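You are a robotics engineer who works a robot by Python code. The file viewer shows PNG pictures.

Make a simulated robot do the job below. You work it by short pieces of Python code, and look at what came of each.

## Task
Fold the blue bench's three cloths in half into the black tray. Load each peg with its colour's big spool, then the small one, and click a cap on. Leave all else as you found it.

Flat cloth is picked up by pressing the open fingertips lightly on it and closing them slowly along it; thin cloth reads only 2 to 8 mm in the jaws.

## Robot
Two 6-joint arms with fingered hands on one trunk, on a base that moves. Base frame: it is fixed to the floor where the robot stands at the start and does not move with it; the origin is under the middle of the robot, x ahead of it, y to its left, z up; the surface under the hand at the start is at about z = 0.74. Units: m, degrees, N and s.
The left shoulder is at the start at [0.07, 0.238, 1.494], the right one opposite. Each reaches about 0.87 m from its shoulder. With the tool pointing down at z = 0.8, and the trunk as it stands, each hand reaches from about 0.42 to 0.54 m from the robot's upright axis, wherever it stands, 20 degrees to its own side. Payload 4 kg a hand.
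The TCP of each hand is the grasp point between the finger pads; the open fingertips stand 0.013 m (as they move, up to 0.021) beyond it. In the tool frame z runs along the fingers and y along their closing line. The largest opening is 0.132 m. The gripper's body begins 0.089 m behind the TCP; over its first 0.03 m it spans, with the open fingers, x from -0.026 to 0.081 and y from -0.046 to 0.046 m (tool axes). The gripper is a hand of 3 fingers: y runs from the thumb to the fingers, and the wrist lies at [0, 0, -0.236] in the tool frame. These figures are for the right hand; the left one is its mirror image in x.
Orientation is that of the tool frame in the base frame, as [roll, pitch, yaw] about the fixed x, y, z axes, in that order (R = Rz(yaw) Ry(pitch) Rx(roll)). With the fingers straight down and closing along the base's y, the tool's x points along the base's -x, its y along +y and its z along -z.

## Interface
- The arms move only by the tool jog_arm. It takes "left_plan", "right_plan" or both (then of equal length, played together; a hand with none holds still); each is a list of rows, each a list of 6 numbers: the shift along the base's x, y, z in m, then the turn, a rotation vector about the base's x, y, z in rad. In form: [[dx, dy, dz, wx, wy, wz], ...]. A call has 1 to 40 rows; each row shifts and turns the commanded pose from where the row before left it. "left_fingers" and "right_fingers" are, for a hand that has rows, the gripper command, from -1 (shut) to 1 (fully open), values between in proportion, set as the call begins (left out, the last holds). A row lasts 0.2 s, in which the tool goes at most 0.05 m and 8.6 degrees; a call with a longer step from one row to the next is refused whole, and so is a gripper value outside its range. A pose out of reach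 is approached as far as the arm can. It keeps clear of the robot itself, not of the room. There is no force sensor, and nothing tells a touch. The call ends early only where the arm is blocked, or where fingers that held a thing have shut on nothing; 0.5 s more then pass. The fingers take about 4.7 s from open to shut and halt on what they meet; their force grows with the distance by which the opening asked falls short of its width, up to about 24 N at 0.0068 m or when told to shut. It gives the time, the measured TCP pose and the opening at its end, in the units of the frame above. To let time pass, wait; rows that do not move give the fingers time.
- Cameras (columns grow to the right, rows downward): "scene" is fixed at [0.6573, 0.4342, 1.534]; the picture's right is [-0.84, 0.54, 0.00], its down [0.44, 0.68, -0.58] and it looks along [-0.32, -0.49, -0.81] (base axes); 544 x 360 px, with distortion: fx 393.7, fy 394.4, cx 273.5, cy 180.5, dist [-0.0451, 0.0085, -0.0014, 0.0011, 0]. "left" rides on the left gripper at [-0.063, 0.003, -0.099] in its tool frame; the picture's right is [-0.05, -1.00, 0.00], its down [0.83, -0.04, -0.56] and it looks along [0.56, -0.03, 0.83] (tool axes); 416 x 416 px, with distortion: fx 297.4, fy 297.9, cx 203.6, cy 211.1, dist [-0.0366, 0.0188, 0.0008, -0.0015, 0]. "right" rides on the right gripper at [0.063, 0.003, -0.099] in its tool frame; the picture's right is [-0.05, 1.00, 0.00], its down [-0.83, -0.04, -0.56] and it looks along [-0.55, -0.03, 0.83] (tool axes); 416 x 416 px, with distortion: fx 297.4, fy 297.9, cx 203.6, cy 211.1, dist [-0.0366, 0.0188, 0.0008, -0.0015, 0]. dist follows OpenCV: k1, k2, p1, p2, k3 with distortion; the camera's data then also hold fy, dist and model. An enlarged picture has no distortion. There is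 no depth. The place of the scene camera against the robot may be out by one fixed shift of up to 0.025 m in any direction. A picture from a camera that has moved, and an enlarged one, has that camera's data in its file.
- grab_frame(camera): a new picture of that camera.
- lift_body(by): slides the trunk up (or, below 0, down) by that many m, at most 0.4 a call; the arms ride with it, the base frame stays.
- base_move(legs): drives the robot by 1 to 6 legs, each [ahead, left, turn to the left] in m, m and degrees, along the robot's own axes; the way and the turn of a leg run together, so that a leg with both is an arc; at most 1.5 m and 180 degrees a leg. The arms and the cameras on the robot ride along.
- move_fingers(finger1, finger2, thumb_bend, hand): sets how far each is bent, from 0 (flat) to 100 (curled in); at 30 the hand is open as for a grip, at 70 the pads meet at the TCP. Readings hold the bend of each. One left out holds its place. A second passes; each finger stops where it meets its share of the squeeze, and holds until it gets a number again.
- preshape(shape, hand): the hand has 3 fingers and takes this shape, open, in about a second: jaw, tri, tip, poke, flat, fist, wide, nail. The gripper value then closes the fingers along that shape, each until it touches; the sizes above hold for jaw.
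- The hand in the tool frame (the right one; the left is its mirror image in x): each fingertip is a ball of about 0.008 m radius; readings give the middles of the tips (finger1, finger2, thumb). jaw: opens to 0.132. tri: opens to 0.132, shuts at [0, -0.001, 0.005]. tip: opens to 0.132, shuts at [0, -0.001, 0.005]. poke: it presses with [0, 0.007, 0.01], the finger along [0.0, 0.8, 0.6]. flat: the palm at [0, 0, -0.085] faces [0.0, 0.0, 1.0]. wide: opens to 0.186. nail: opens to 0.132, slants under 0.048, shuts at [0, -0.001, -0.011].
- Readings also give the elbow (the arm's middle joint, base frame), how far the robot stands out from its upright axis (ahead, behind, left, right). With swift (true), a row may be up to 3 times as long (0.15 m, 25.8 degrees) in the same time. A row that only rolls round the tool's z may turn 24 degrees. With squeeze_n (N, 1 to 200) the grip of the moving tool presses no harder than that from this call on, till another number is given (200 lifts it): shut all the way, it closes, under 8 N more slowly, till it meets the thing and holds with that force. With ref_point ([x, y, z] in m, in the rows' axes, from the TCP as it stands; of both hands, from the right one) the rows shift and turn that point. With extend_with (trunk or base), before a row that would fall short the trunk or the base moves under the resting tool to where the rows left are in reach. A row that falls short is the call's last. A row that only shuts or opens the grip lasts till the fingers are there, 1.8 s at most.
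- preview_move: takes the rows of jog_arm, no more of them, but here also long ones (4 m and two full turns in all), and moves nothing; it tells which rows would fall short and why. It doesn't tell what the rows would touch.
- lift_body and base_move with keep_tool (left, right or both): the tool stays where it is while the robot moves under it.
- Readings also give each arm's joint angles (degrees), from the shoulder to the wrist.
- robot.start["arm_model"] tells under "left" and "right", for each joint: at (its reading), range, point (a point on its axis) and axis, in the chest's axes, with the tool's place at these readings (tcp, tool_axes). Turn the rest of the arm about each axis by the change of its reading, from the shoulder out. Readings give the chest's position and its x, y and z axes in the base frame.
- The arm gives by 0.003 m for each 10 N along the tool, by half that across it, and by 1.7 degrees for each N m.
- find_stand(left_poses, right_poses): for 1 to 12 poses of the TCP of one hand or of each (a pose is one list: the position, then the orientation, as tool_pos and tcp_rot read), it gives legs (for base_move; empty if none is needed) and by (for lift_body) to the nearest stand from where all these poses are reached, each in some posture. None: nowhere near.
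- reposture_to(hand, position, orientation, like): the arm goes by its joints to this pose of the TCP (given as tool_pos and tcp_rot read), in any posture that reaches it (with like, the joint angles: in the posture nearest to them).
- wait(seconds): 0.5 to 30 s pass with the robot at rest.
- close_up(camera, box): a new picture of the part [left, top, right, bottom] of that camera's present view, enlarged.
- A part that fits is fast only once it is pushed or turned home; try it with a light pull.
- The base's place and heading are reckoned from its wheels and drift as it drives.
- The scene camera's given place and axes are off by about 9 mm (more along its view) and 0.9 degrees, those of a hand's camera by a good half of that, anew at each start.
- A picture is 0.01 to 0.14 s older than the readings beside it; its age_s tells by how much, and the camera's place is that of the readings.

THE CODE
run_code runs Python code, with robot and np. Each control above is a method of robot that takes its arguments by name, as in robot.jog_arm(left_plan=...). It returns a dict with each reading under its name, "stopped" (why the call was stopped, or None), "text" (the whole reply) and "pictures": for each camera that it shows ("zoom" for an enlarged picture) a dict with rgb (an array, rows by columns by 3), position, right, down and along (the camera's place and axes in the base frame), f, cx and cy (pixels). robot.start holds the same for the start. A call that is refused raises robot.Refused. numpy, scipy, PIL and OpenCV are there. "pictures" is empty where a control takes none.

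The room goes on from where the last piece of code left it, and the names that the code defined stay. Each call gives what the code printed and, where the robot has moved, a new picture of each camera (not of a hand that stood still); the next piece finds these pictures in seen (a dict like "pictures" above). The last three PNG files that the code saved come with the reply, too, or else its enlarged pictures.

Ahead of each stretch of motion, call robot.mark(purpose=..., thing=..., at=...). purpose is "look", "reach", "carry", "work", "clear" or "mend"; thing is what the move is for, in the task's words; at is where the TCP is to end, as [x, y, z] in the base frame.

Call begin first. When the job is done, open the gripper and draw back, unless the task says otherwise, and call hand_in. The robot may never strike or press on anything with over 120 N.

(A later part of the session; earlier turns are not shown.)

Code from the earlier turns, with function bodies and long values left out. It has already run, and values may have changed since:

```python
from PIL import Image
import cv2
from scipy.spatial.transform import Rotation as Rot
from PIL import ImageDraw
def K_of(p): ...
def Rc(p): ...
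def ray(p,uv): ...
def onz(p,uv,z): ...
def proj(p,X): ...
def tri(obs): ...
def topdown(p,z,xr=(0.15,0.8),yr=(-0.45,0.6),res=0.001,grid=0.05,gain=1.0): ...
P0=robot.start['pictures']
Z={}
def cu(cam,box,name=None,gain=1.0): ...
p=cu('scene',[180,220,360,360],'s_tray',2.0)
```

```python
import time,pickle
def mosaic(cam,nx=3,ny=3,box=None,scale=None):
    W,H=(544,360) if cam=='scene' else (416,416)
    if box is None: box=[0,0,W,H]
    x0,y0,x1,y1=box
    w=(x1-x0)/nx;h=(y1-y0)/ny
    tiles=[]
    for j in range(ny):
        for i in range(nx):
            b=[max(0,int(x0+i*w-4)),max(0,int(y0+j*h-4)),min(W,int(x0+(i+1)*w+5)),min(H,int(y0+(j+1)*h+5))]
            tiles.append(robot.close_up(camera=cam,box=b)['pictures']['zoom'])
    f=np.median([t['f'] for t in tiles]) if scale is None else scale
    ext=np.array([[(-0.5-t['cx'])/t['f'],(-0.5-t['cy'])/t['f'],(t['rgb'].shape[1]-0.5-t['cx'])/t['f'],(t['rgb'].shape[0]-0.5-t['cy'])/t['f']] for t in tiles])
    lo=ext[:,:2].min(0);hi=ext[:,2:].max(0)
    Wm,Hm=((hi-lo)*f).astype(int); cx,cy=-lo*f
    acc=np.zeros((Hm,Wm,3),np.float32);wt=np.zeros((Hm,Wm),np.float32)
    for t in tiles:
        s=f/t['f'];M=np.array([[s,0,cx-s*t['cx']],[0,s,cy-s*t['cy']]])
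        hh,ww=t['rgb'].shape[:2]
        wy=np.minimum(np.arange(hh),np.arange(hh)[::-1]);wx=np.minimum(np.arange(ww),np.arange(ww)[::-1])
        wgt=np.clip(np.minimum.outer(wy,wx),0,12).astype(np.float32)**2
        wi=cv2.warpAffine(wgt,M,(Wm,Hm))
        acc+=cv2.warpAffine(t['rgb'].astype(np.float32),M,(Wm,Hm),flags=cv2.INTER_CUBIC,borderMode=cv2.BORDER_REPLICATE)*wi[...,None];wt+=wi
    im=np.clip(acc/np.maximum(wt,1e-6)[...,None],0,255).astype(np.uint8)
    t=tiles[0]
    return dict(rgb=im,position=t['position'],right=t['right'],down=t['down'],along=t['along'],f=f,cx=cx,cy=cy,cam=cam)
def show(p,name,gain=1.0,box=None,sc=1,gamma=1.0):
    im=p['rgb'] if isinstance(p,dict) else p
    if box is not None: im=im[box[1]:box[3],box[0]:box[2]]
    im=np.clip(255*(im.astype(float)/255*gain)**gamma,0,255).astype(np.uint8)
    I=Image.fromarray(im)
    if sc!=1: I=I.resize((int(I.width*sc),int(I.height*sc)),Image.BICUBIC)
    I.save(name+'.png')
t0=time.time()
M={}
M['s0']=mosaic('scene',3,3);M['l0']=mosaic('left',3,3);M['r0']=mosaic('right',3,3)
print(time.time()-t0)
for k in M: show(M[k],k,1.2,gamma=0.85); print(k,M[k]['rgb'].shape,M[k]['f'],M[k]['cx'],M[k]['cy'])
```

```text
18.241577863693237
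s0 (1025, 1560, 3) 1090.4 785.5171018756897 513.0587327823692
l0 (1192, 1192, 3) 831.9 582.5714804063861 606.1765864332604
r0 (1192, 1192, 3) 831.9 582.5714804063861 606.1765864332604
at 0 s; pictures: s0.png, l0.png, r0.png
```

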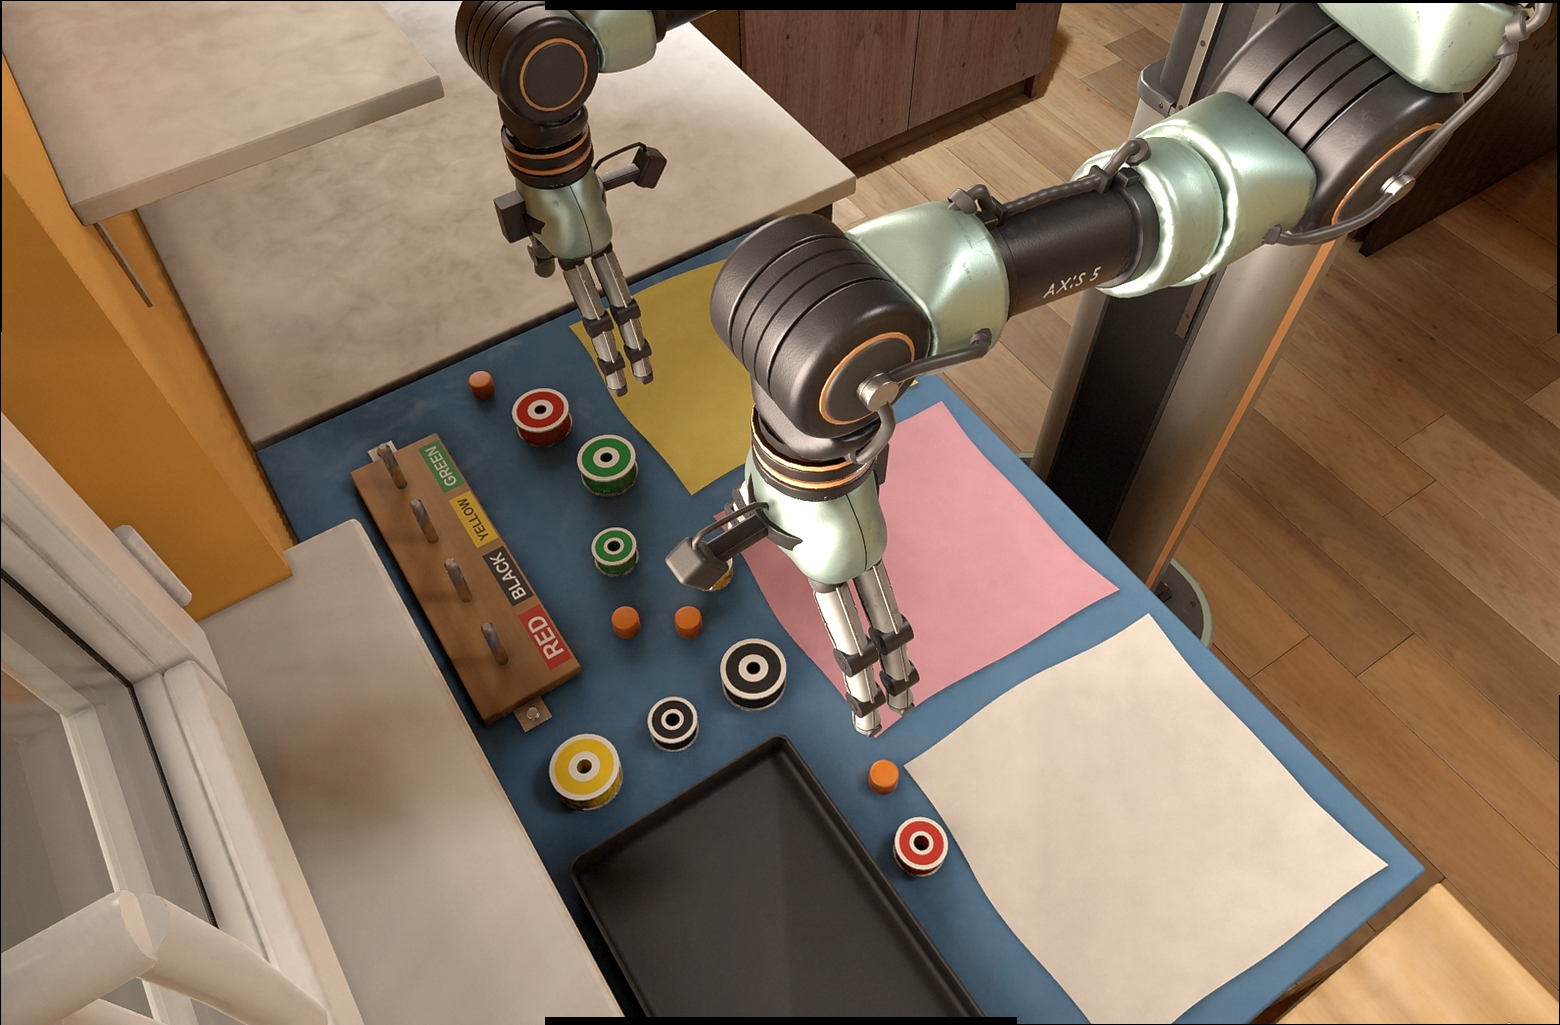

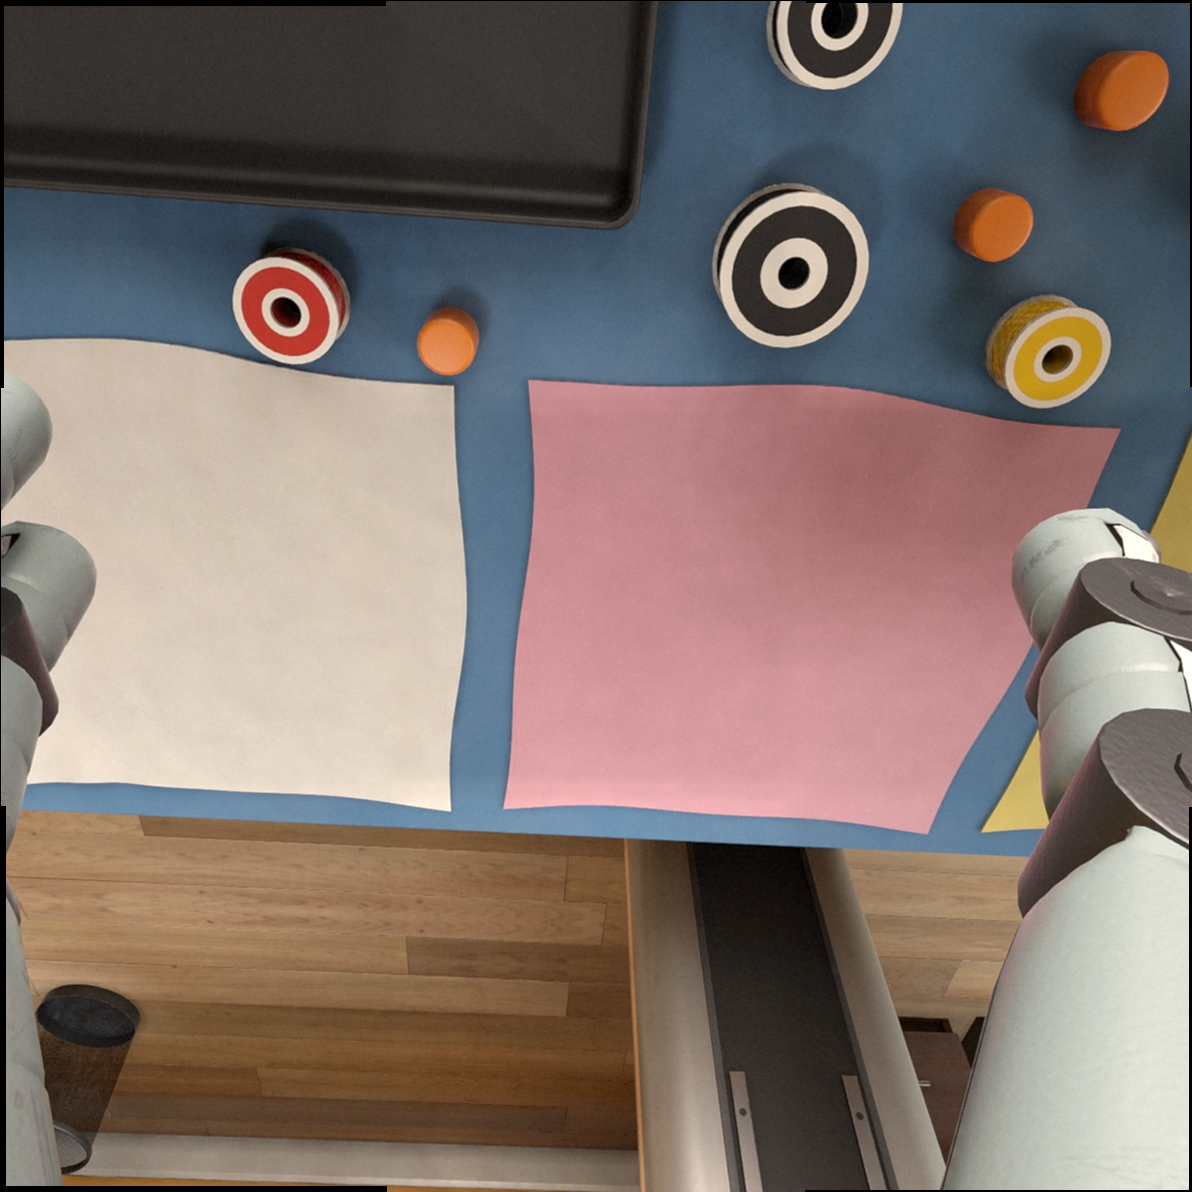

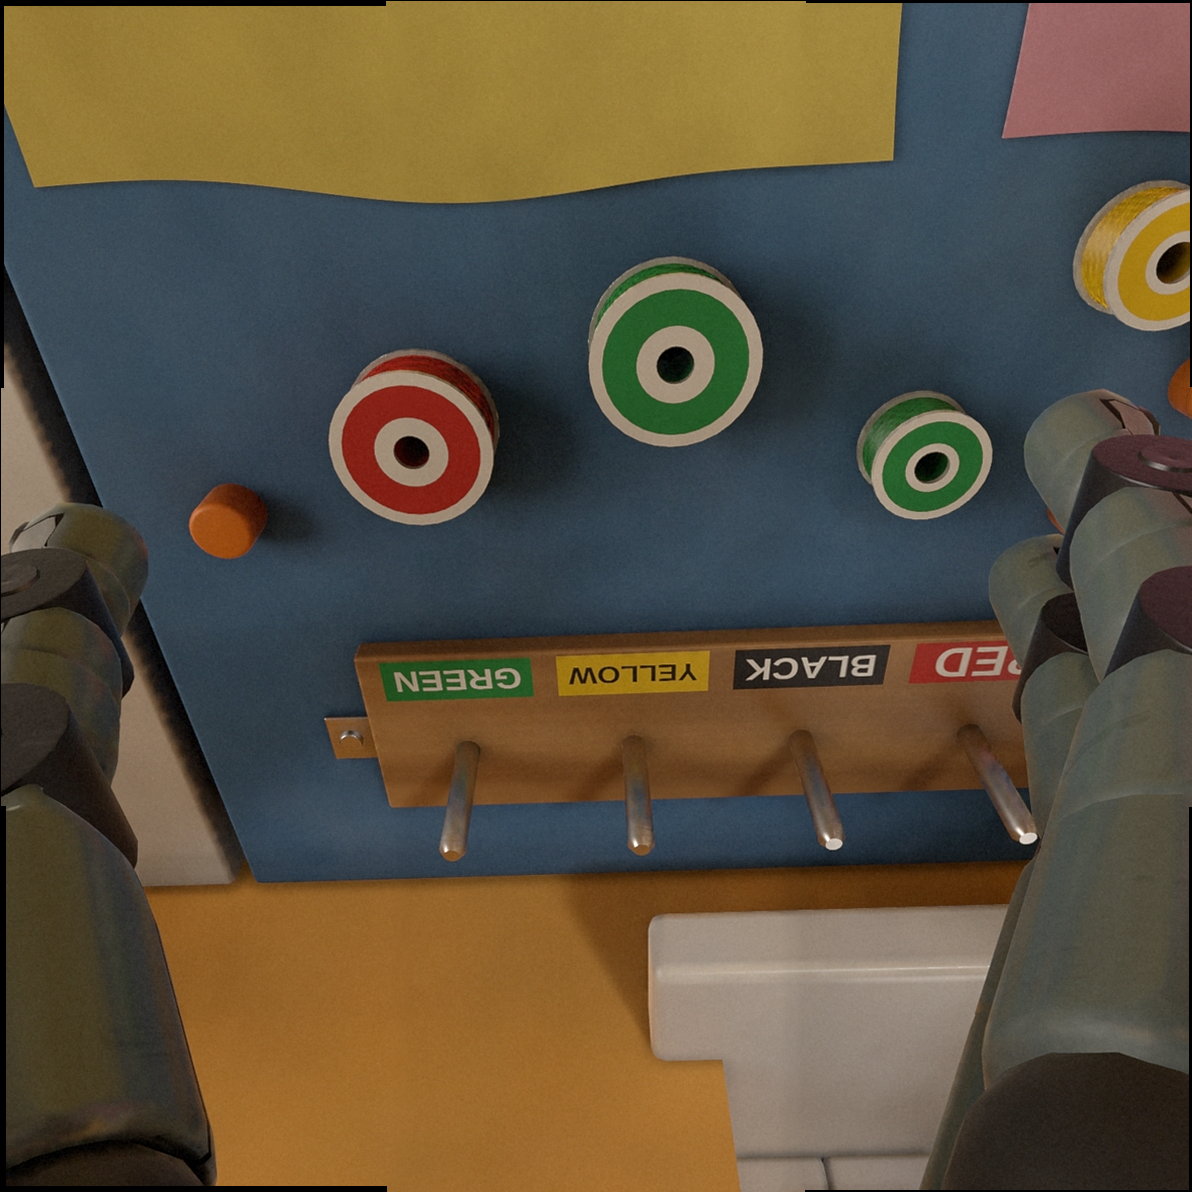

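```python
from scipy.optimize import least_squares
obs0={
's0':dict(pNL=(1119,590),pNR=(941,402),pFR=(714,516),wNR=(1148,614),wNL=(1388,865),wFR=(904,766),yFL=(692,494),yFR=(569,326),
  RB=(540.5,409),GB=(606,457),GS=(614,546),KB=(753,667),KS=(672,719),YB=(584,766),RS=(921,842),
  c1=(481,381),c2=(625,618),c3=(688,618),c4=(883,773),bFR=(256,451),bNL=(1424,869),
  rNR=(436,433),rFR=(351,472),rFL=(485,722),rNL=(580,669),pG=(382,448),pY=(416,504),pK=(450,564),pR=(487,628),sill=(290,575)),
'l0':dict(pNL=(504,809),pNR=(928,834),pFR=(1120,429),pFL=(528,380),wNR=(451,811),wFR=(454,385),yNL=(981,832),
  RS=(286,312),KB=(793.5,273),KS=(838,20),YS=(1057,359),c4=(447,346),c3=(1001,227),c2=(1131,90)),
'r0':dict(yFR=(34,187),yFL=(893,160),pFR=(1003,138),RB=(411,452),GB=(675,365),GS=(931,467),YS=(1174,262),c1=(221,529),bFR=(257,882),
  rNR=(358,658),rFR=(390,807),pG=(452,855),pY=(641,849),pK=(833,843),pR=(1028,838))}
del obs0['s0']['sill']
zgrp=dict(pNL='cl',pNR='cl',pFR='cl',pFL='cl',wNR='cl',wNL='cl',wFR='cl',yFL='cl',yFR='cl',yNL='cl',bFR='t',bNL='t',
  RB='big',GB='big',KB='big',YB='big',GS='sm',KS='sm',RS='sm',YS='sm',c1='cap',c2='cap',c3='cap',c4='cap',rNR='rk',rFR='rk',rFL='rk',rNL='rk',pG='pg',pY='pg',pK='pg',pR='pg')
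zinit=dict(cl=0.742,t=0.74,big=0.765,sm=0.765,cap=0.76,rk=0.755,pg=0.81)
def corr(p,c):
    q=dict(p);R=Rc(p)
    q['position']=np.array(p['position'])+c[:3]@R
    R2=Rot.from_rotvec(c[3:]).as_matrix().T@R
    q['right'],q['down'],q['along']=R2
    return q
names=list(zgrp);gs=list(zinit)
def unpack(x):
    cams={'scene':x[0:6],'left':x[6:12],'right':x[12:18]}
    zz=dict(zip(gs,x[18:18+len(gs)]));xy=x[18+len(gs):].reshape(-1,2)
    return cams,zz,{n:np.r_[xy[i],zz[zgrp[n]]] for i,n in enumerate(names)}
def res(x):
    cams,zz,pts=unpack(x);r=[]
    for k,o in obs0.items():
        q=corr(M[k],cams[M[k]['cam']])
        r+=list(((proj(q,np.array([pts[n] for n in o]))-np.array(list(o.values())))/1.0).ravel())
    r+=list(cams['scene']/np.array([.02,.02,.02,.012,.012,.012]))
    for h in('left','right'): r+=list(cams[h]/np.array([.003,.003,.004,.006,.006,.006]))
    r.append((zz['cl']-zz['t']-0.002)/0.001)
    r.append((zz['t']-0.74)/0.004)
    return np.array(r)
x0=np.r_[np.zeros(18),[zinit[g] for g in gs],np.array([onz(M[k],obs0[k][n],zinit[zgrp[n]])[:2] for n in names for k in [[kk for kk in ('l0','r0','s0') if n in obs0[kk]][0]]]).ravel()]
s=least_squares(res,x0);cams,zz,pts=unpack(s.x)
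print(np.sqrt(np.mean(s.fun**2)),np.abs(s.fun).max());print(cams);print(zz)
for n in names: print(n,pts[n])
```

```text
0.458147892267197 1.366414124422151
{'scene': array([-0.0145,  0.0199, -0.0273, -0.0145,  0.0124,  0.0139]), 'left': array([ 0.002 ,  0.0001,  0.0038,  0.0018,  0.0009, -0.0048]), 'right': array([ 0.0017,  0.0021, -0.0042, -0.0008, -0.0026, -0.0027])}
{'cl': np.float64(0.7389572321771359), 't': np.float64(0.7371271149315948), 'big': np.float64(0.7618945608243137), 'sm': np.float64(0.7566725160974865), 'cap': np.float64(0.7522571557475295), 'rk': np.float64(0.7490497056652035), 'pg': np.float64(0.8037243238432004)}
pNL [0.1796 0.2168 0.739 ]
pNR [ 0.1732 -0.0346  0.739 ]
pFR [ 0.4273 -0.0435  0.739 ]
pFL [0.434 0.208 0.739]
wNR [0.176  0.2476 0.739 ]
wNL [0.1809 0.4992 0.739 ]
wFR [0.43   0.2387 0.739 ]
yFL [ 0.4313 -0.0741  0.739 ]
yFR [ 0.4256 -0.3254  0.739 ]
yNL [ 0.1765 -0.0656  0.739 ]
bFR [ 0.7434 -0.3459  0.7371]
bNL [0.1601 0.516  0.7371]
RB [ 0.5045 -0.2226  0.7619]
GB [ 0.4807 -0.1384  0.7619]
KB [0.4861 0.113  0.7619]
YB [0.6365 0.1107 0.7619]
GS [ 0.5205 -0.0533  0.7567]
KS [0.5603 0.1127 0.7567]
RS [0.4606 0.2975 0.7567]
YS [0.4597 0.0048 0.7567]
c1 [ 0.534  -0.2965  0.7523]
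c2 [0.5471 0.0111 0.7523]
c3 [0.5038 0.0399 0.7523]
c4 [0.4502 0.2387 0.7523]
rNR [ 0.5955 -0.2612  0.749 ]
rFR [ 0.6792 -0.2634  0.749 ]
rFL [0.6829 0.0297 0.749 ]
rNL [0.5995 0.0304 0.749 ]
pG [ 0.6478 -0.2236  0.8037]
pY [ 0.6475 -0.1529  0.8037]
pK [ 0.6479 -0.0822  0.8037]
pR [ 0.6484 -0.0114  0.8037]
at 0 s; pictures: none, as the robot has not moved
```

```python
C={k:corr(M[k],cams[M[k]['cam']]) for k in M}
print('sill front top',tri([(C['r0'],(654,975)),(C['s0'],(359,520))]))
print('sill ear back',tri([(C['r0'],(657,1059)),(C['s0'],(283,551))]))
print('reveal corner',tri([(C['r0'],(722,1060)),(C['s0'],(291,575))]))
print('peg feet',onz(C['r0'],[(466,750),(635,745),(801,740),(970,735)],0.749))
print('tray corner',tri([(C['l0'],(626,213)),(C['s0'],(781,741))]))
for z in (0.75,0.755,0.76):
    print(z,'tray s',onz(C['s0'],[(782,737),(571,865),(645,1015),(978,1015)],z),'\n l',onz(C['l0'],[(5,183),(600,223),(636,200),(652,5)],z))
print('bin',onz(C['l0'],(88,1015),0.0), 'base rim',onz(C['s0'],[(1212,630),(1172,562),(1025,455)],0.15))
print('col',onz(C['s0'],[(1160,590),(1040,470)],0.15))
print('shelf', onz(C['s0'],[(443,80),(78,205)],1.0), onz(C['s0'],[(443,80),(78,205)],1.1))
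topdown(C['s0'],0.739,xr=(-0.1,0.9),yr=(-0.7,0.7),res=0.001,gain=1.3).save('td.png')
```

```text
sill front top (array([ 0.693 , -0.1484,  0.8241]), [0.002, 0.002])
sill ear back (array([ 0.7524, -0.149 ,  0.8264]), [0.0002, 0.0002])
reveal corner (array([ 0.7543, -0.1225,  0.8271]), [0.0011, 0.0011])
peg feet [[ 0.6464 -0.2248  0.749 ]
 [ 0.647  -0.1525  0.749 ]
 [ 0.6474 -0.0824  0.749 ]
 [ 0.648  -0.0117  0.749 ]]
tray corner (array([0.5008, 0.174 , 0.7536]), [0.0003, 0.0003])
0.75 tray s [[0.4971 0.1705 0.75  ]
 [0.6791 0.167  0.75  ]
 [0.6847 0.2842 0.75  ]
 [0.4991 0.4095 0.75  ]] 
 l [[0.4977 0.3921 0.75  ]
 [0.4967 0.1828 0.75  ]
 [0.5049 0.1706 0.75  ]
 [0.5609 0.1707 0.75  ]]
0.755 tray s [[0.4983 0.1723 0.755 ]
 [0.6791 0.1688 0.755 ]
 [0.6847 0.2853 0.755 ]
 [0.5003 0.4098 0.755 ]] 
 l [[0.4985 0.389  0.755 ]
 [0.4975 0.1829 0.755 ]
 [0.5055 0.1709 0.755 ]
 [0.5608 0.171  0.755 ]]
0.76 tray s [[0.4995 0.1741 0.76  ]
 [0.6792 0.1706 0.76  ]
 [0.6847 0.2864 0.76  ]
 [0.5015 0.4101 0.76  ]] 
 l [[0.4992 0.3859 0.76  ]
 [0.4983 0.1831 0.76  ]
 [0.5062 0.1712 0.76  ]
 [0.5606 0.1713 0.76  ]]
bin [-1.3756  1.2335  0.    ] base rim [[-0.2558  0.1686  0.15  ]
 [-0.2924  0.0528  0.15  ]
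 [-0.2438 -0.2266  0.15  ]]
col [[-0.2418  0.0779  0.15  ]
 [-0.2435 -0.1901  0.15  ]]
shelf [[ 0.4646 -0.3871  1.    ]
 [ 0.7586 -0.3931  1.    ]] [[ 0.5055 -0.2328  1.1   ]
 [ 0.7455 -0.2377  1.1   ]]
at 0 s; pictures: td.png
```

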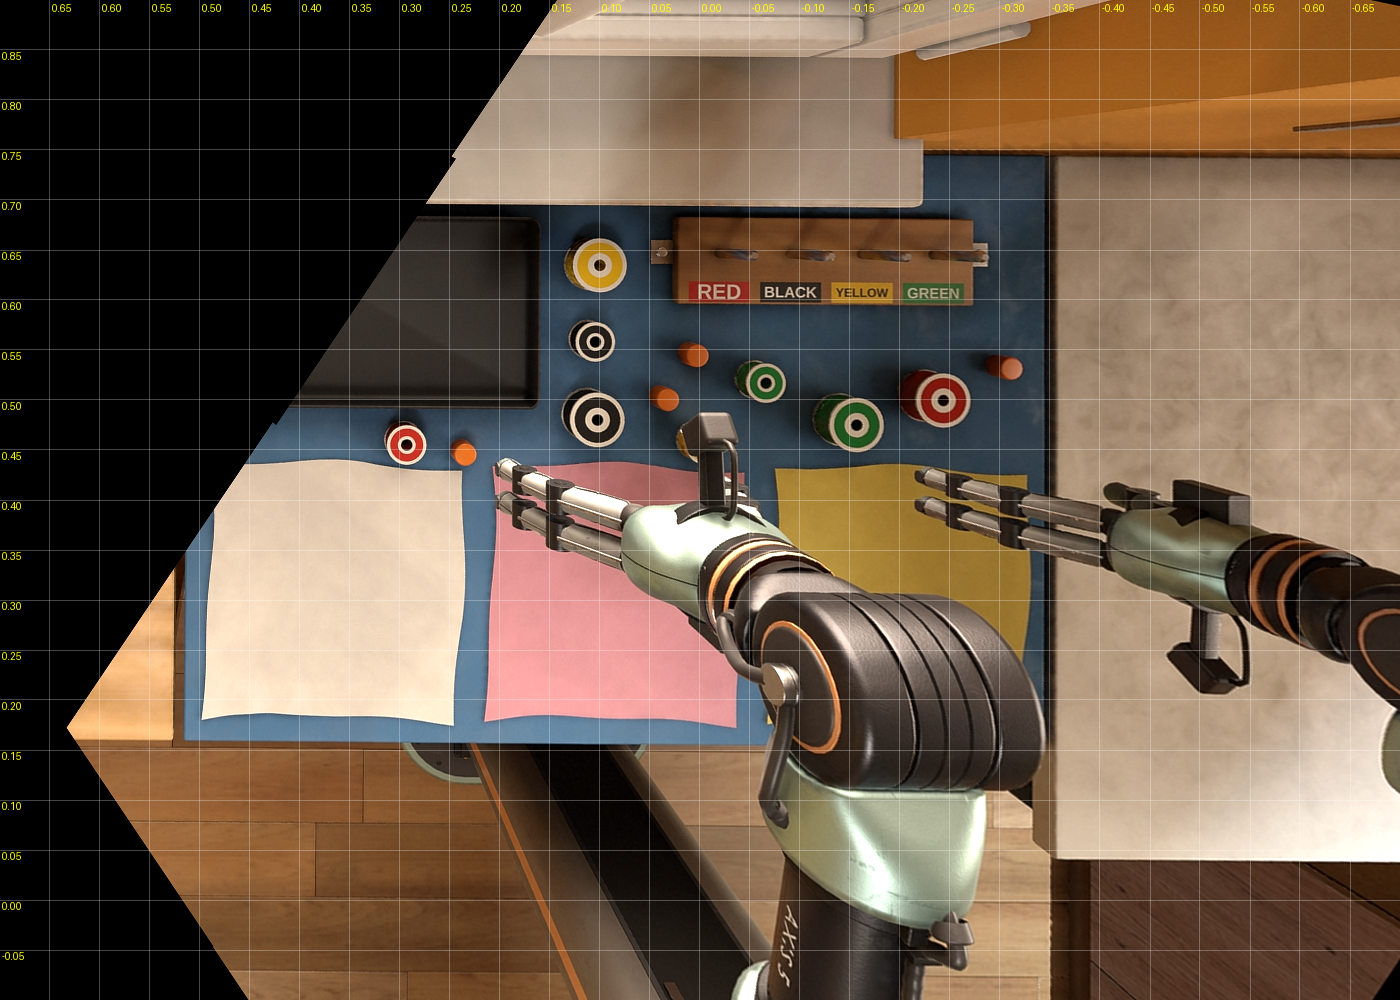

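```python
AM=robot.start['arm_model']
def fk(h,q):
    m=AM[h];R=np.eye(3);t=np.zeros(3);pts=[]
    for i in range(7):
        a=np.array(m['axis'][i],float);p=np.array(m['point'][i])
        pts.append(R@p+t)
        if np.linalg.norm(a)<0.5: continue
        Ri=Rot.from_rotvec(a/np.linalg.norm(a)*np.radians(q[i]-m['at'][i])).as_matrix()
        t=R@(p-Ri@p)+t;R=R@Ri
    return R@np.array(m['tcp'])+t,R@np.array(m['tool_axes']).T,pts
def Rz(d): return Rot.from_euler('z',d,degrees=True).as_matrix()
def Ry(d): return Rot.from_euler('y',d,degrees=True).as_matrix()
def Rx(d): return Rot.from_euler('x',d,degrees=True).as_matrix()
RD=np.diag([-1.,1,-1])
def ik(h,P,R,base=(0,0,0),H=1.494,q0=None):
    m=AM[h];Rb=Rz(base[2]);Pc=Rb.T@(np.array(P)-np.array([base[0],base[1],H]))-np.array([0.0065,0.003,0]);Rc_=Rb.T@R
    idx=[0,1,3,4,5,6];lo=np.array(m['range'])[idx,0];hi=np.array(m['range'])[idx,1]
    if q0 is None: q0=np.array([20,-10,0,60,0,-80,0.])
    def f(x):
        q=np.zeros(7);q[idx]=x;p,r,_=fk(h,q)
        return np.r_[(p-Pc)*1000,Rot.from_matrix(r@Rc_.T).as_rotvec()*300]
    s=least_squares(f,np.clip(np.array(q0)[idx],lo+.1,hi-.1),bounds=(lo,hi))
    q=np.zeros(7);q[idx]=s.x
    return q.round(1),round(float(np.linalg.norm(s.fun)),1)
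Rpick=Rz(-90)@RD
Rlay=Ry(-30)@Rpick
print(Rpick,Rlay)
for bx in (-0.1,-0.13):
  for H in (1.42,1.36,1.30,1.25):
    print(bx,H)
    for nm,x,z,R in (('pick',0.305,0.755,Rpick),('up',0.33,0.92,Rpick),('up30',0.42,0.92,Rlay),('far',0.655,0.88,Rlay),('lay',0.53,0.765,Rlay)):
        print('   ',nm,ik('right',(x,-0.105,z),R,(bx,0,0),H))
```

```text
[[-0.  1.  0.]
 [ 1.  0.  0.]
 [ 0.  0. -1.]] [[-0.     0.866  0.5  ]
 [ 1.     0.     0.   ]
 [-0.     0.5   -0.866]]
-0.1 1.42
    pick (array([  2.3, -16.3,   0. ,  69. , -17.2, -72.3,   6.1]), 0.0)
    up (array([   2.9,  -23. ,    0. ,   97.3,  -22.5, -100.3,   -2.8]), 7.9)
    up30 (array([ -2.9, -23. ,   0. ,  98. , -20.3, -64.9,  -3.9]), 8.9)
    far (array([ 53.1, -11. ,   0. ,  10.7, -17.4, -33.8,  18.7]), 28.0)
    lay (array([ 38.6, -11.7,   0. ,  10.7, -31.2, -22.5,  31. ]), 3.4)
-0.1 1.36
    pick (array([ -1.4, -19.7,   0. ,  83.8, -19.9, -82.9,   2.1]), 0.0)
    up (array([   6.4,  -23. ,    0. ,  104.4,  -22.1, -111.1,   -5.2]), 21.4)
    up30 (array([ -0.5, -23. ,   0. , 106.6, -17.8, -76.1,  -7.3]), 24.7)
    far (array([ 58.3, -11.7,   0. ,  10.7, -15.9, -40.7,  17.8]), 1.9)
    lay (array([ 22.8, -13.7,   0. ,  50. , -19.7, -44.4,  12.6]), 0.0)
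-0.1 1.3
    pick (array([ -2.6, -23. ,   0. ,  95.2, -22.6, -92.6,  -2. ]), 3.7)
    up (array([   8.3,  -23. ,    0. ,  109.8,  -21.9, -115. ,   -6.9]), 42.8)
    up30 (array([  4. , -23. ,   0. , 113.5, -16.8, -87.7,  -9.2]), 36.7)
    far (array([ 48.4, -12.9,   0. ,  40.5, -14.2, -60.2,  11.3]), 0.0)
    lay (array([ 18.8, -15.9,   0. ,  66.5, -18.8, -56.5,   7.5]), 0.0)
-0.1 1.25
    pick (array([  -0.8,  -23. ,    0. ,  102.4,  -21.7, -101.7,   -4.6]), 17.5)
    up (array([   8.8,  -23. ,    0. ,  113.9,  -21.6, -115. ,   -8.2]), 76.2)
    up30 (array([  9.3, -23. ,   0. , 117.8, -17. , -97.5, -10. ]), 44.0)
    far (array([ 48.1, -13.7,   0. ,  50. , -14. , -69.2,   9.4]), 0.0)
    lay (array([ 18. , -17.8,   0. ,  76.4, -19.3, -65.2,   4.6]), 0.0)
-0.13 1.42
    pick (array([  8.4, -15.2,   0. ,  61.9, -15.9, -71.4,   7.5]), 0.0)
    up (array([  7.9, -22.3,   0. ,  91.6, -22.4, -99.6,  -0.6]), 0.0)
    up30 (array([  2.2, -22.7,   0. ,  92.6, -22.2, -64.7,  -1.1]), 0.0)
    far (array([ 54. , -10.5,   0. ,  10.7, -16. , -32.9,  17.3]), 51.7)
    lay (array([ 40.3, -11.1,   0. ,  10.7, -27.6, -22.8,  27.6]), 23.6)
-0.13 1.36
    pick (array([  4.4, -18.1,   0. ,  77.6, -18.2, -82.8,   3.9]), 0.0)
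    up (array([  11. ,  -23. ,    0. ,   98.7,  -22.8, -109.8,   -3.2]), 10.6)
    up30 (array([  4.4, -23. ,   0. , 101. , -19.9, -75.3,  -4.8]), 14.5)
    far (array([ 59. , -11.1,   0. ,  10.7, -14.7, -39.2,  16.6]), 26.0)
    lay (array([ 32. , -12.6,   0. ,  35.5, -20.1, -39.5,  16.2]), 0.0)
-0.13 1.3
    pick (array([  2.9, -21.6,   0. ,  89.6, -21.6, -92.7,   0.1]), 0.0)
    up (array([  13.7,  -23. ,    0. ,  103.6,  -22.8, -115. ,   -4.9]), 30.3)
    up30 (array([  8.7, -23. ,   0. , 107.6, -18.7, -86.3,  -7. ]), 26.6)
    far (array([ 64.3, -11.6,   0. ,  10.7, -13.2, -46.1,  15.8]), 5.4)
    lay (array([ 25.8, -14.5,   0. ,  56.7, -18. , -53.8,   9.8]), 0.0)
-0.13 1.25
    pick (array([   4. ,  -23. ,    0. ,   97.1,  -22.6, -101. ,   -2.7]), 7.4)
    up (array([  14.9,  -23. ,    0. ,  106.8,  -22.6, -115. ,   -6. ]), 64.7)
    up30 (array([ 13.7, -23. ,   0. , 111.6, -18.6, -95.6,  -8. ]), 33.8)
    far (array([ 59.1, -12.3,   0. ,  29.8, -12.4, -60.3,  12.3]), 0.0)
    lay (array([ 24.3, -16.1,   0. ,  67.7, -18. , -63.1,   6.8]), 0.0)
at 0 s; pictures: none, as the robot has not moved
```

```python
p=cu('scene',[0,0,200,130],'s_shelf',1.3)
p=cu('scene',[0,230,200,360],'s_win',1.2)
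p=cu('scene',[150,30,260,145],'s_hand',1.5)
```

```text
at 0 s; pictures: s_shelf.png, s_win.png, s_hand.png
```

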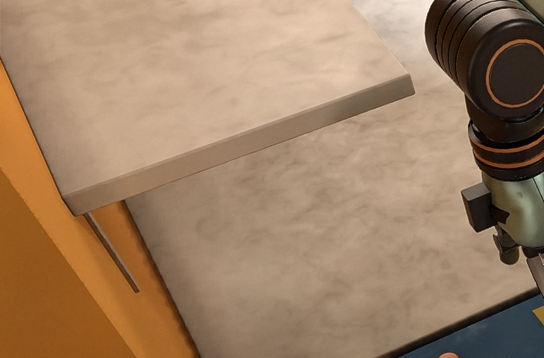

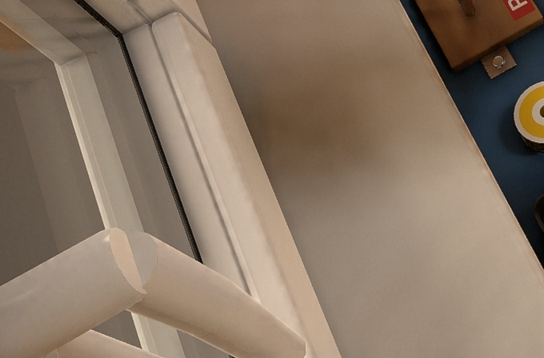

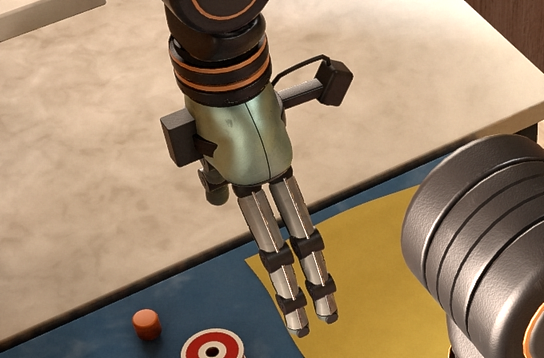

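```python
def Rh(h,fw=0,side=0,yaw=-90):
    # fw: fingers lean forward (+x); side: wrist leans outward
    s=side if h=='right' else -side
    return Ry(-fw)@Rx(s)@Rz(yaw)@RD
print(Rh('right',0,10)[:,2],Rh('left',0,10)[:,2])
for bx,H in ((-0.10,1.34),(-0.12,1.33),(-0.12,1.31),(-0.14,1.30)):
    print(bx,H)
    for nm,x,z,fw,sd in (('pick',0.305,0.755,0,0),('up1',0.315,0.80,0,0),('up',0.36,0.90,0,0),('up',0.36,0.90,0,6),('up',0.38,0.90,10,6),('mid',0.5,0.90,25,0),('far',0.645,0.875,35,0),('lay',0.53,0.765,30,0)):
        print('   ',nm,ik('right',(x,-0.105,z),Rh('right',fw,sd),(bx,0,0),H))
```

```text
[ 0.      0.1736 -0.9848] [ 0.     -0.1736 -0.9848]
-0.1 1.34
    pick (array([ -2.2, -21. ,   0. ,  88. , -21.1, -86.1,   0.7]), 0.0)
    up1 (array([ -0.8, -23. ,   0. ,  94.3, -22.9, -93.4,  -1.7]), 1.9)
    up (array([  11. ,  -23. ,    0. ,   98.7,  -22.8, -109.8,   -3.2]), 10.6)
    up (array([   9.9,  -21.3,    0. ,  101. ,  -16. , -110.6,   -2. ]), 0.0)
    up (array([   5.9,  -23. ,    0. ,  105. ,  -17.2, -100.4,   -4.8]), 0.3)
    mid (array([ 16.6, -20.9,   0. ,  87.6, -21. , -79.5,   0.9]), 0.0)
    far (array([ 41.6, -13. ,   0. ,  42. , -17. , -50.2,  12.6]), 0.0)
    lay (array([ 21. , -14.4,   0. ,  56.3, -19.1, -48.8,  10.6]), 0.0)
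-0.12 1.33
    pick (array([  1.4, -20.4,   0. ,  86.1, -20.4, -87.9,   1.4]), 0.0)
    up1 (array([  2.8, -22.5,   0. ,  92.2, -22.6, -95. ,  -0.8]), 0.0)
    up (array([  14.6,  -23. ,    0. ,   95.8,  -23.2, -110.4,   -2.2]), 4.9)
    up (array([  14.1,  -19.9,    0. ,   97.7,  -14.4, -111.6,   -0.5]), 0.0)
    up (array([  10.1,  -21.7,    0. ,  101.9,  -16. , -101.7,   -3.3]), 0.0)
    mid (array([ 20.8, -19.7,   0. ,  83.8, -20. , -80.1,   2.1]), 0.0)
    far (array([ 48.7, -12.4,   0. ,  31.4, -16.6, -46.8,  14.5]), 0.0)
    lay (array([ 25.2, -13.9,   0. ,  52. , -18.6, -48.7,  11.4]), 0.0)
-0.12 1.31
    pick (array([  1.1, -21.7,   0. ,  89.8, -21.7, -91. ,   0.1]), 0.0)
    up1 (array([  3.3, -23. ,   0. ,  95.1, -22.9, -98.4,  -2. ]), 3.5)
    up (array([  16.1,  -23. ,    0. ,   97.6,  -23.2, -113.7,   -2.9]), 8.4)
    up (array([  15.2,  -20.8,    0. ,   99.8,  -15.5, -114.7,   -1. ]), 0.0)
    up (array([  11.3,  -22.6,    0. ,  104.1,  -17.2, -104.8,   -4. ]), 0.0)
    mid (array([ 21.6, -20.5,   0. ,  86.2, -20.6, -83.2,   1.3]), 0.0)
    far (array([ 46.9, -12.8,   0. ,  38.3, -16. , -51.8,  12.8]), 0.0)
    lay (array([ 23.9, -14.6,   0. ,  57.6, -18.3, -52.9,   9.7]), 0.0)
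-0.14 1.3
    pick (array([  4.8, -20.9,   0. ,  87.5, -20.8, -92.6,   0.9]), 0.0)
    up1 (array([  7. , -22.7,   0. ,  92.7, -22.9, -99.6,  -1.1]), 0.0)
    up (array([  19.8,  -23. ,    0. ,   94.3,  -23.5, -114. ,   -1.8]), 2.0)
    up (array([  19.3,  -19.5,    0. ,   96. ,  -13.7, -115. ,    0.6]), 1.6)
    up (array([  15.5,  -21.1,    0. ,  100.6,  -15.6, -105.8,   -2.3]), 0.0)
    mid (array([ 25.9, -19.2,   0. ,  82. , -19.3, -83.4,   2.6]), 0.0)
    far (array([ 55.9, -12.1,   0. ,  23.8, -15.6, -46.4,  15.3]), 0.0)
    lay (array([ 28.3, -14. ,   0. ,  52.8, -17.8, -52.6,  10.6]), 0.0)
at 0 s; pictures: none, as the robot has not moved
```

```python
S={'r':robot.start}
LOG=[]
def upd(r):
    S['r']=r
    LOG.append({k:v for k,v in r.items() if k not in('pictures','text')})
    return r
def pose(h,r=None):
    r=r or S['r']
    return np.array(r[h+'_tool_pos'],float),Rot.from_euler('xyz',r[h+'_tcp_rot'],degrees=True).as_matrix()
def st(r=None):
    r=r or S['r']
    print('t',r['time_s'],'stopped',r['stopped'],'base',r['robot x, y, heading'],'chest',r['chest position'])
    for h in('left','right'):
        print(' ',h,r[h+'_tool_pos'],r[h+'_tcp_rot'],'open',r[h+'_opening'],'q',r[h+'_joint angles'])
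def plan(wps,start=None,v=0.04,w=7.0,smooth=2.0):
    # wps: list of dicts {'left':(P,R),'right':(P,R),'v':..,'n':min rows}
    hands=[h for h in('left','right') if any(h in k for k in wps)]
    cur={h:(start[h] if start and h in start else pose(h)) for h in hands}
    R0={h:cur[h][1] for h in hands}
    T=[0.];X={h:[np.r_[cur[h][0],0,0,0]] for h in hands}
    for k in wps:
        d=k.get('n',1e-3)
        for h in hands:
            if h in k:
                P,R=k[h]; R=cur[h][1] if R is None else R
                d=max(d,np.linalg.norm(np.array(P)-cur[h][0])/k.get('v',v),np.degrees(Rot.from_matrix(R@cur[h][1].T).magnitude())/k.get('w',w))
                cur[h]=(np.array(P,float),R)
            X[h].append(np.r_[cur[h][0],Rot.from_matrix(cur[h][1]@R0[h].T).as_rotvec()])
        T.append(T[-1]+d)
    n=int(np.ceil(T[-1]+smooth-1e-6));ts=np.linspace(0,T[-1]+smooth,n+1)
    out={}
    for h in hands:
        A=np.array(X[h]);off=np.linspace(-smooth,0,41)
        Y=np.array([[np.interp(t+off,T,A[:,j]).mean() for j in range(6)] for t in ts])
        Rs=Rot.from_rotvec(Y[:,3:])
        out[h]=np.c_[np.diff(Y[:,:3],axis=0),(Rs[1:]*Rs[:-1].inv()).as_rotvec()]
    return out,cur
def jog(wps,fingers=None,preview=False,start=None,v=0.04,w=7.0,smooth=2.0,quiet=False,**kw):
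    rows,cur=plan(wps,start,v,w,smooth)
    a={h+'_plan':np.round(rows[h],6).tolist() for h in rows}
    n=len(next(iter(rows.values())))
    if preview:
        r=robot.preview_move(**a);print(n,'rows:',r['text']);return r
    for h,g in (fingers or {}).items(): a[h+'_fingers']=float(g)
    r=upd(robot.jog_arm(**a,**kw))
    if not quiet: st()
    for h in cur:
        P,R=pose(h);print('  ',n,'rows;',h,'err mm',((P-cur[h][0])*1000).round(1),'deg',np.degrees(Rot.from_matrix(R@cur[h][1].T).as_rotvec()).round(2))
    return r
def gv(o): return 2*o/0.132-1
M['s0']['stand']=M['l0']['stand']=M['r0']['stand']=0
robot.mark(purpose='reach',thing='pink cloth',at=[0.304,0.087,0.76])
r=upd(robot.base_move(legs=[[-0.12,0.088,0]]));print(r['text'])
```

```text
time_s: 2.0
left_tool_pos: [0.3686, 0.2781, 0.9781]
left_tcp_rot: [180.0, -0.2, -179.9]
left_opening: 0.1319
left_shape: jaw
left_bend: [30.0, 30.0, 30.0]
left_fingertips: [[-0.0119, 0.0744, 0.0053], [0.0122, 0.0743, 0.0051], [0.0001, -0.0753, 0.0039]]
left_joint angles: [12.9, -7.4, 0.0, 86.9, -7.3, -99.9, 90.4]
left_elbow: [0.052, 0.283, 1.191]
right_tool_pos: [0.3442, -0.079, 0.9069]
right_tcp_rot: [-180.0, -0.1, 180.0]
right_opening: 0.1319
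right_shape: jaw
right_bend: [30.0, 30.0, 30.0]
right_fingertips: [[0.0124, 0.0748, 0.0048], [-0.0117, 0.074, 0.006], [-0.0003, -0.0749, 0.0036]]
right_joint angles: [8.7, -9.9, 0.0, 78.8, -9.8, -87.6, -88.0]
right_elbow: [0.03, -0.096, 1.187]
trunk travel left (down, up): [-0.94, 0.0]
robot x, y, heading: [-0.1209, 0.0882, 0.1]
stands out: [0.57, 0.26, 0.3, 0.3]
chest position: [-0.1159, 0.0872, 1.4941]
chest axes: [[1.0, 0.0013, -0.0013], [-0.0013, 1.0, -0.0004], [0.0013, 0.0004, 1.0]]
at 2 s; pictures: scene, right, left
```

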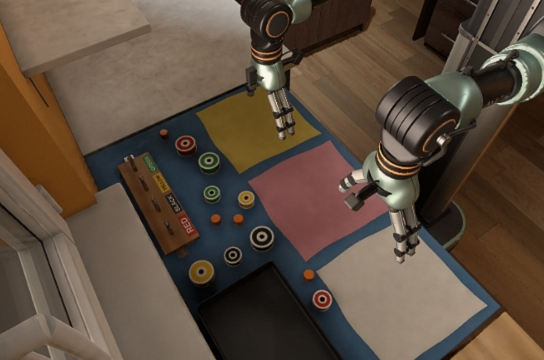

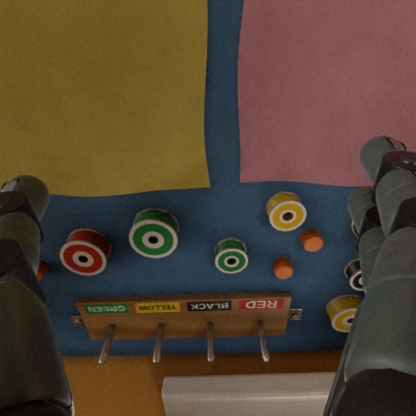

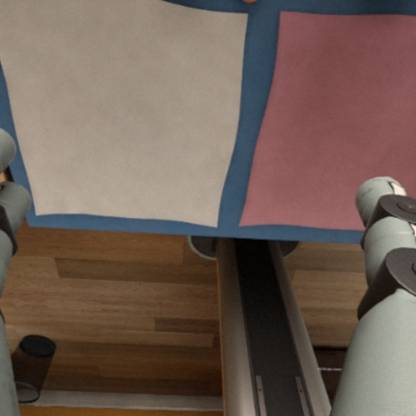

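```python
def snap(key,cam,stand,nx=3,ny=3,box=None):
    p=mosaic(cam,nx,ny,box);p['stand']=stand;p['read']=LOG[-1] if LOG else None;M[key]=p;return p
for k,c in(('s1','scene'),('l1','left'),('r1','right')):
    show(snap(k,c,1),k,1.2,gamma=0.85)
```

```text
at 2 s; pictures: s1.png, l1.png, r1.png
```

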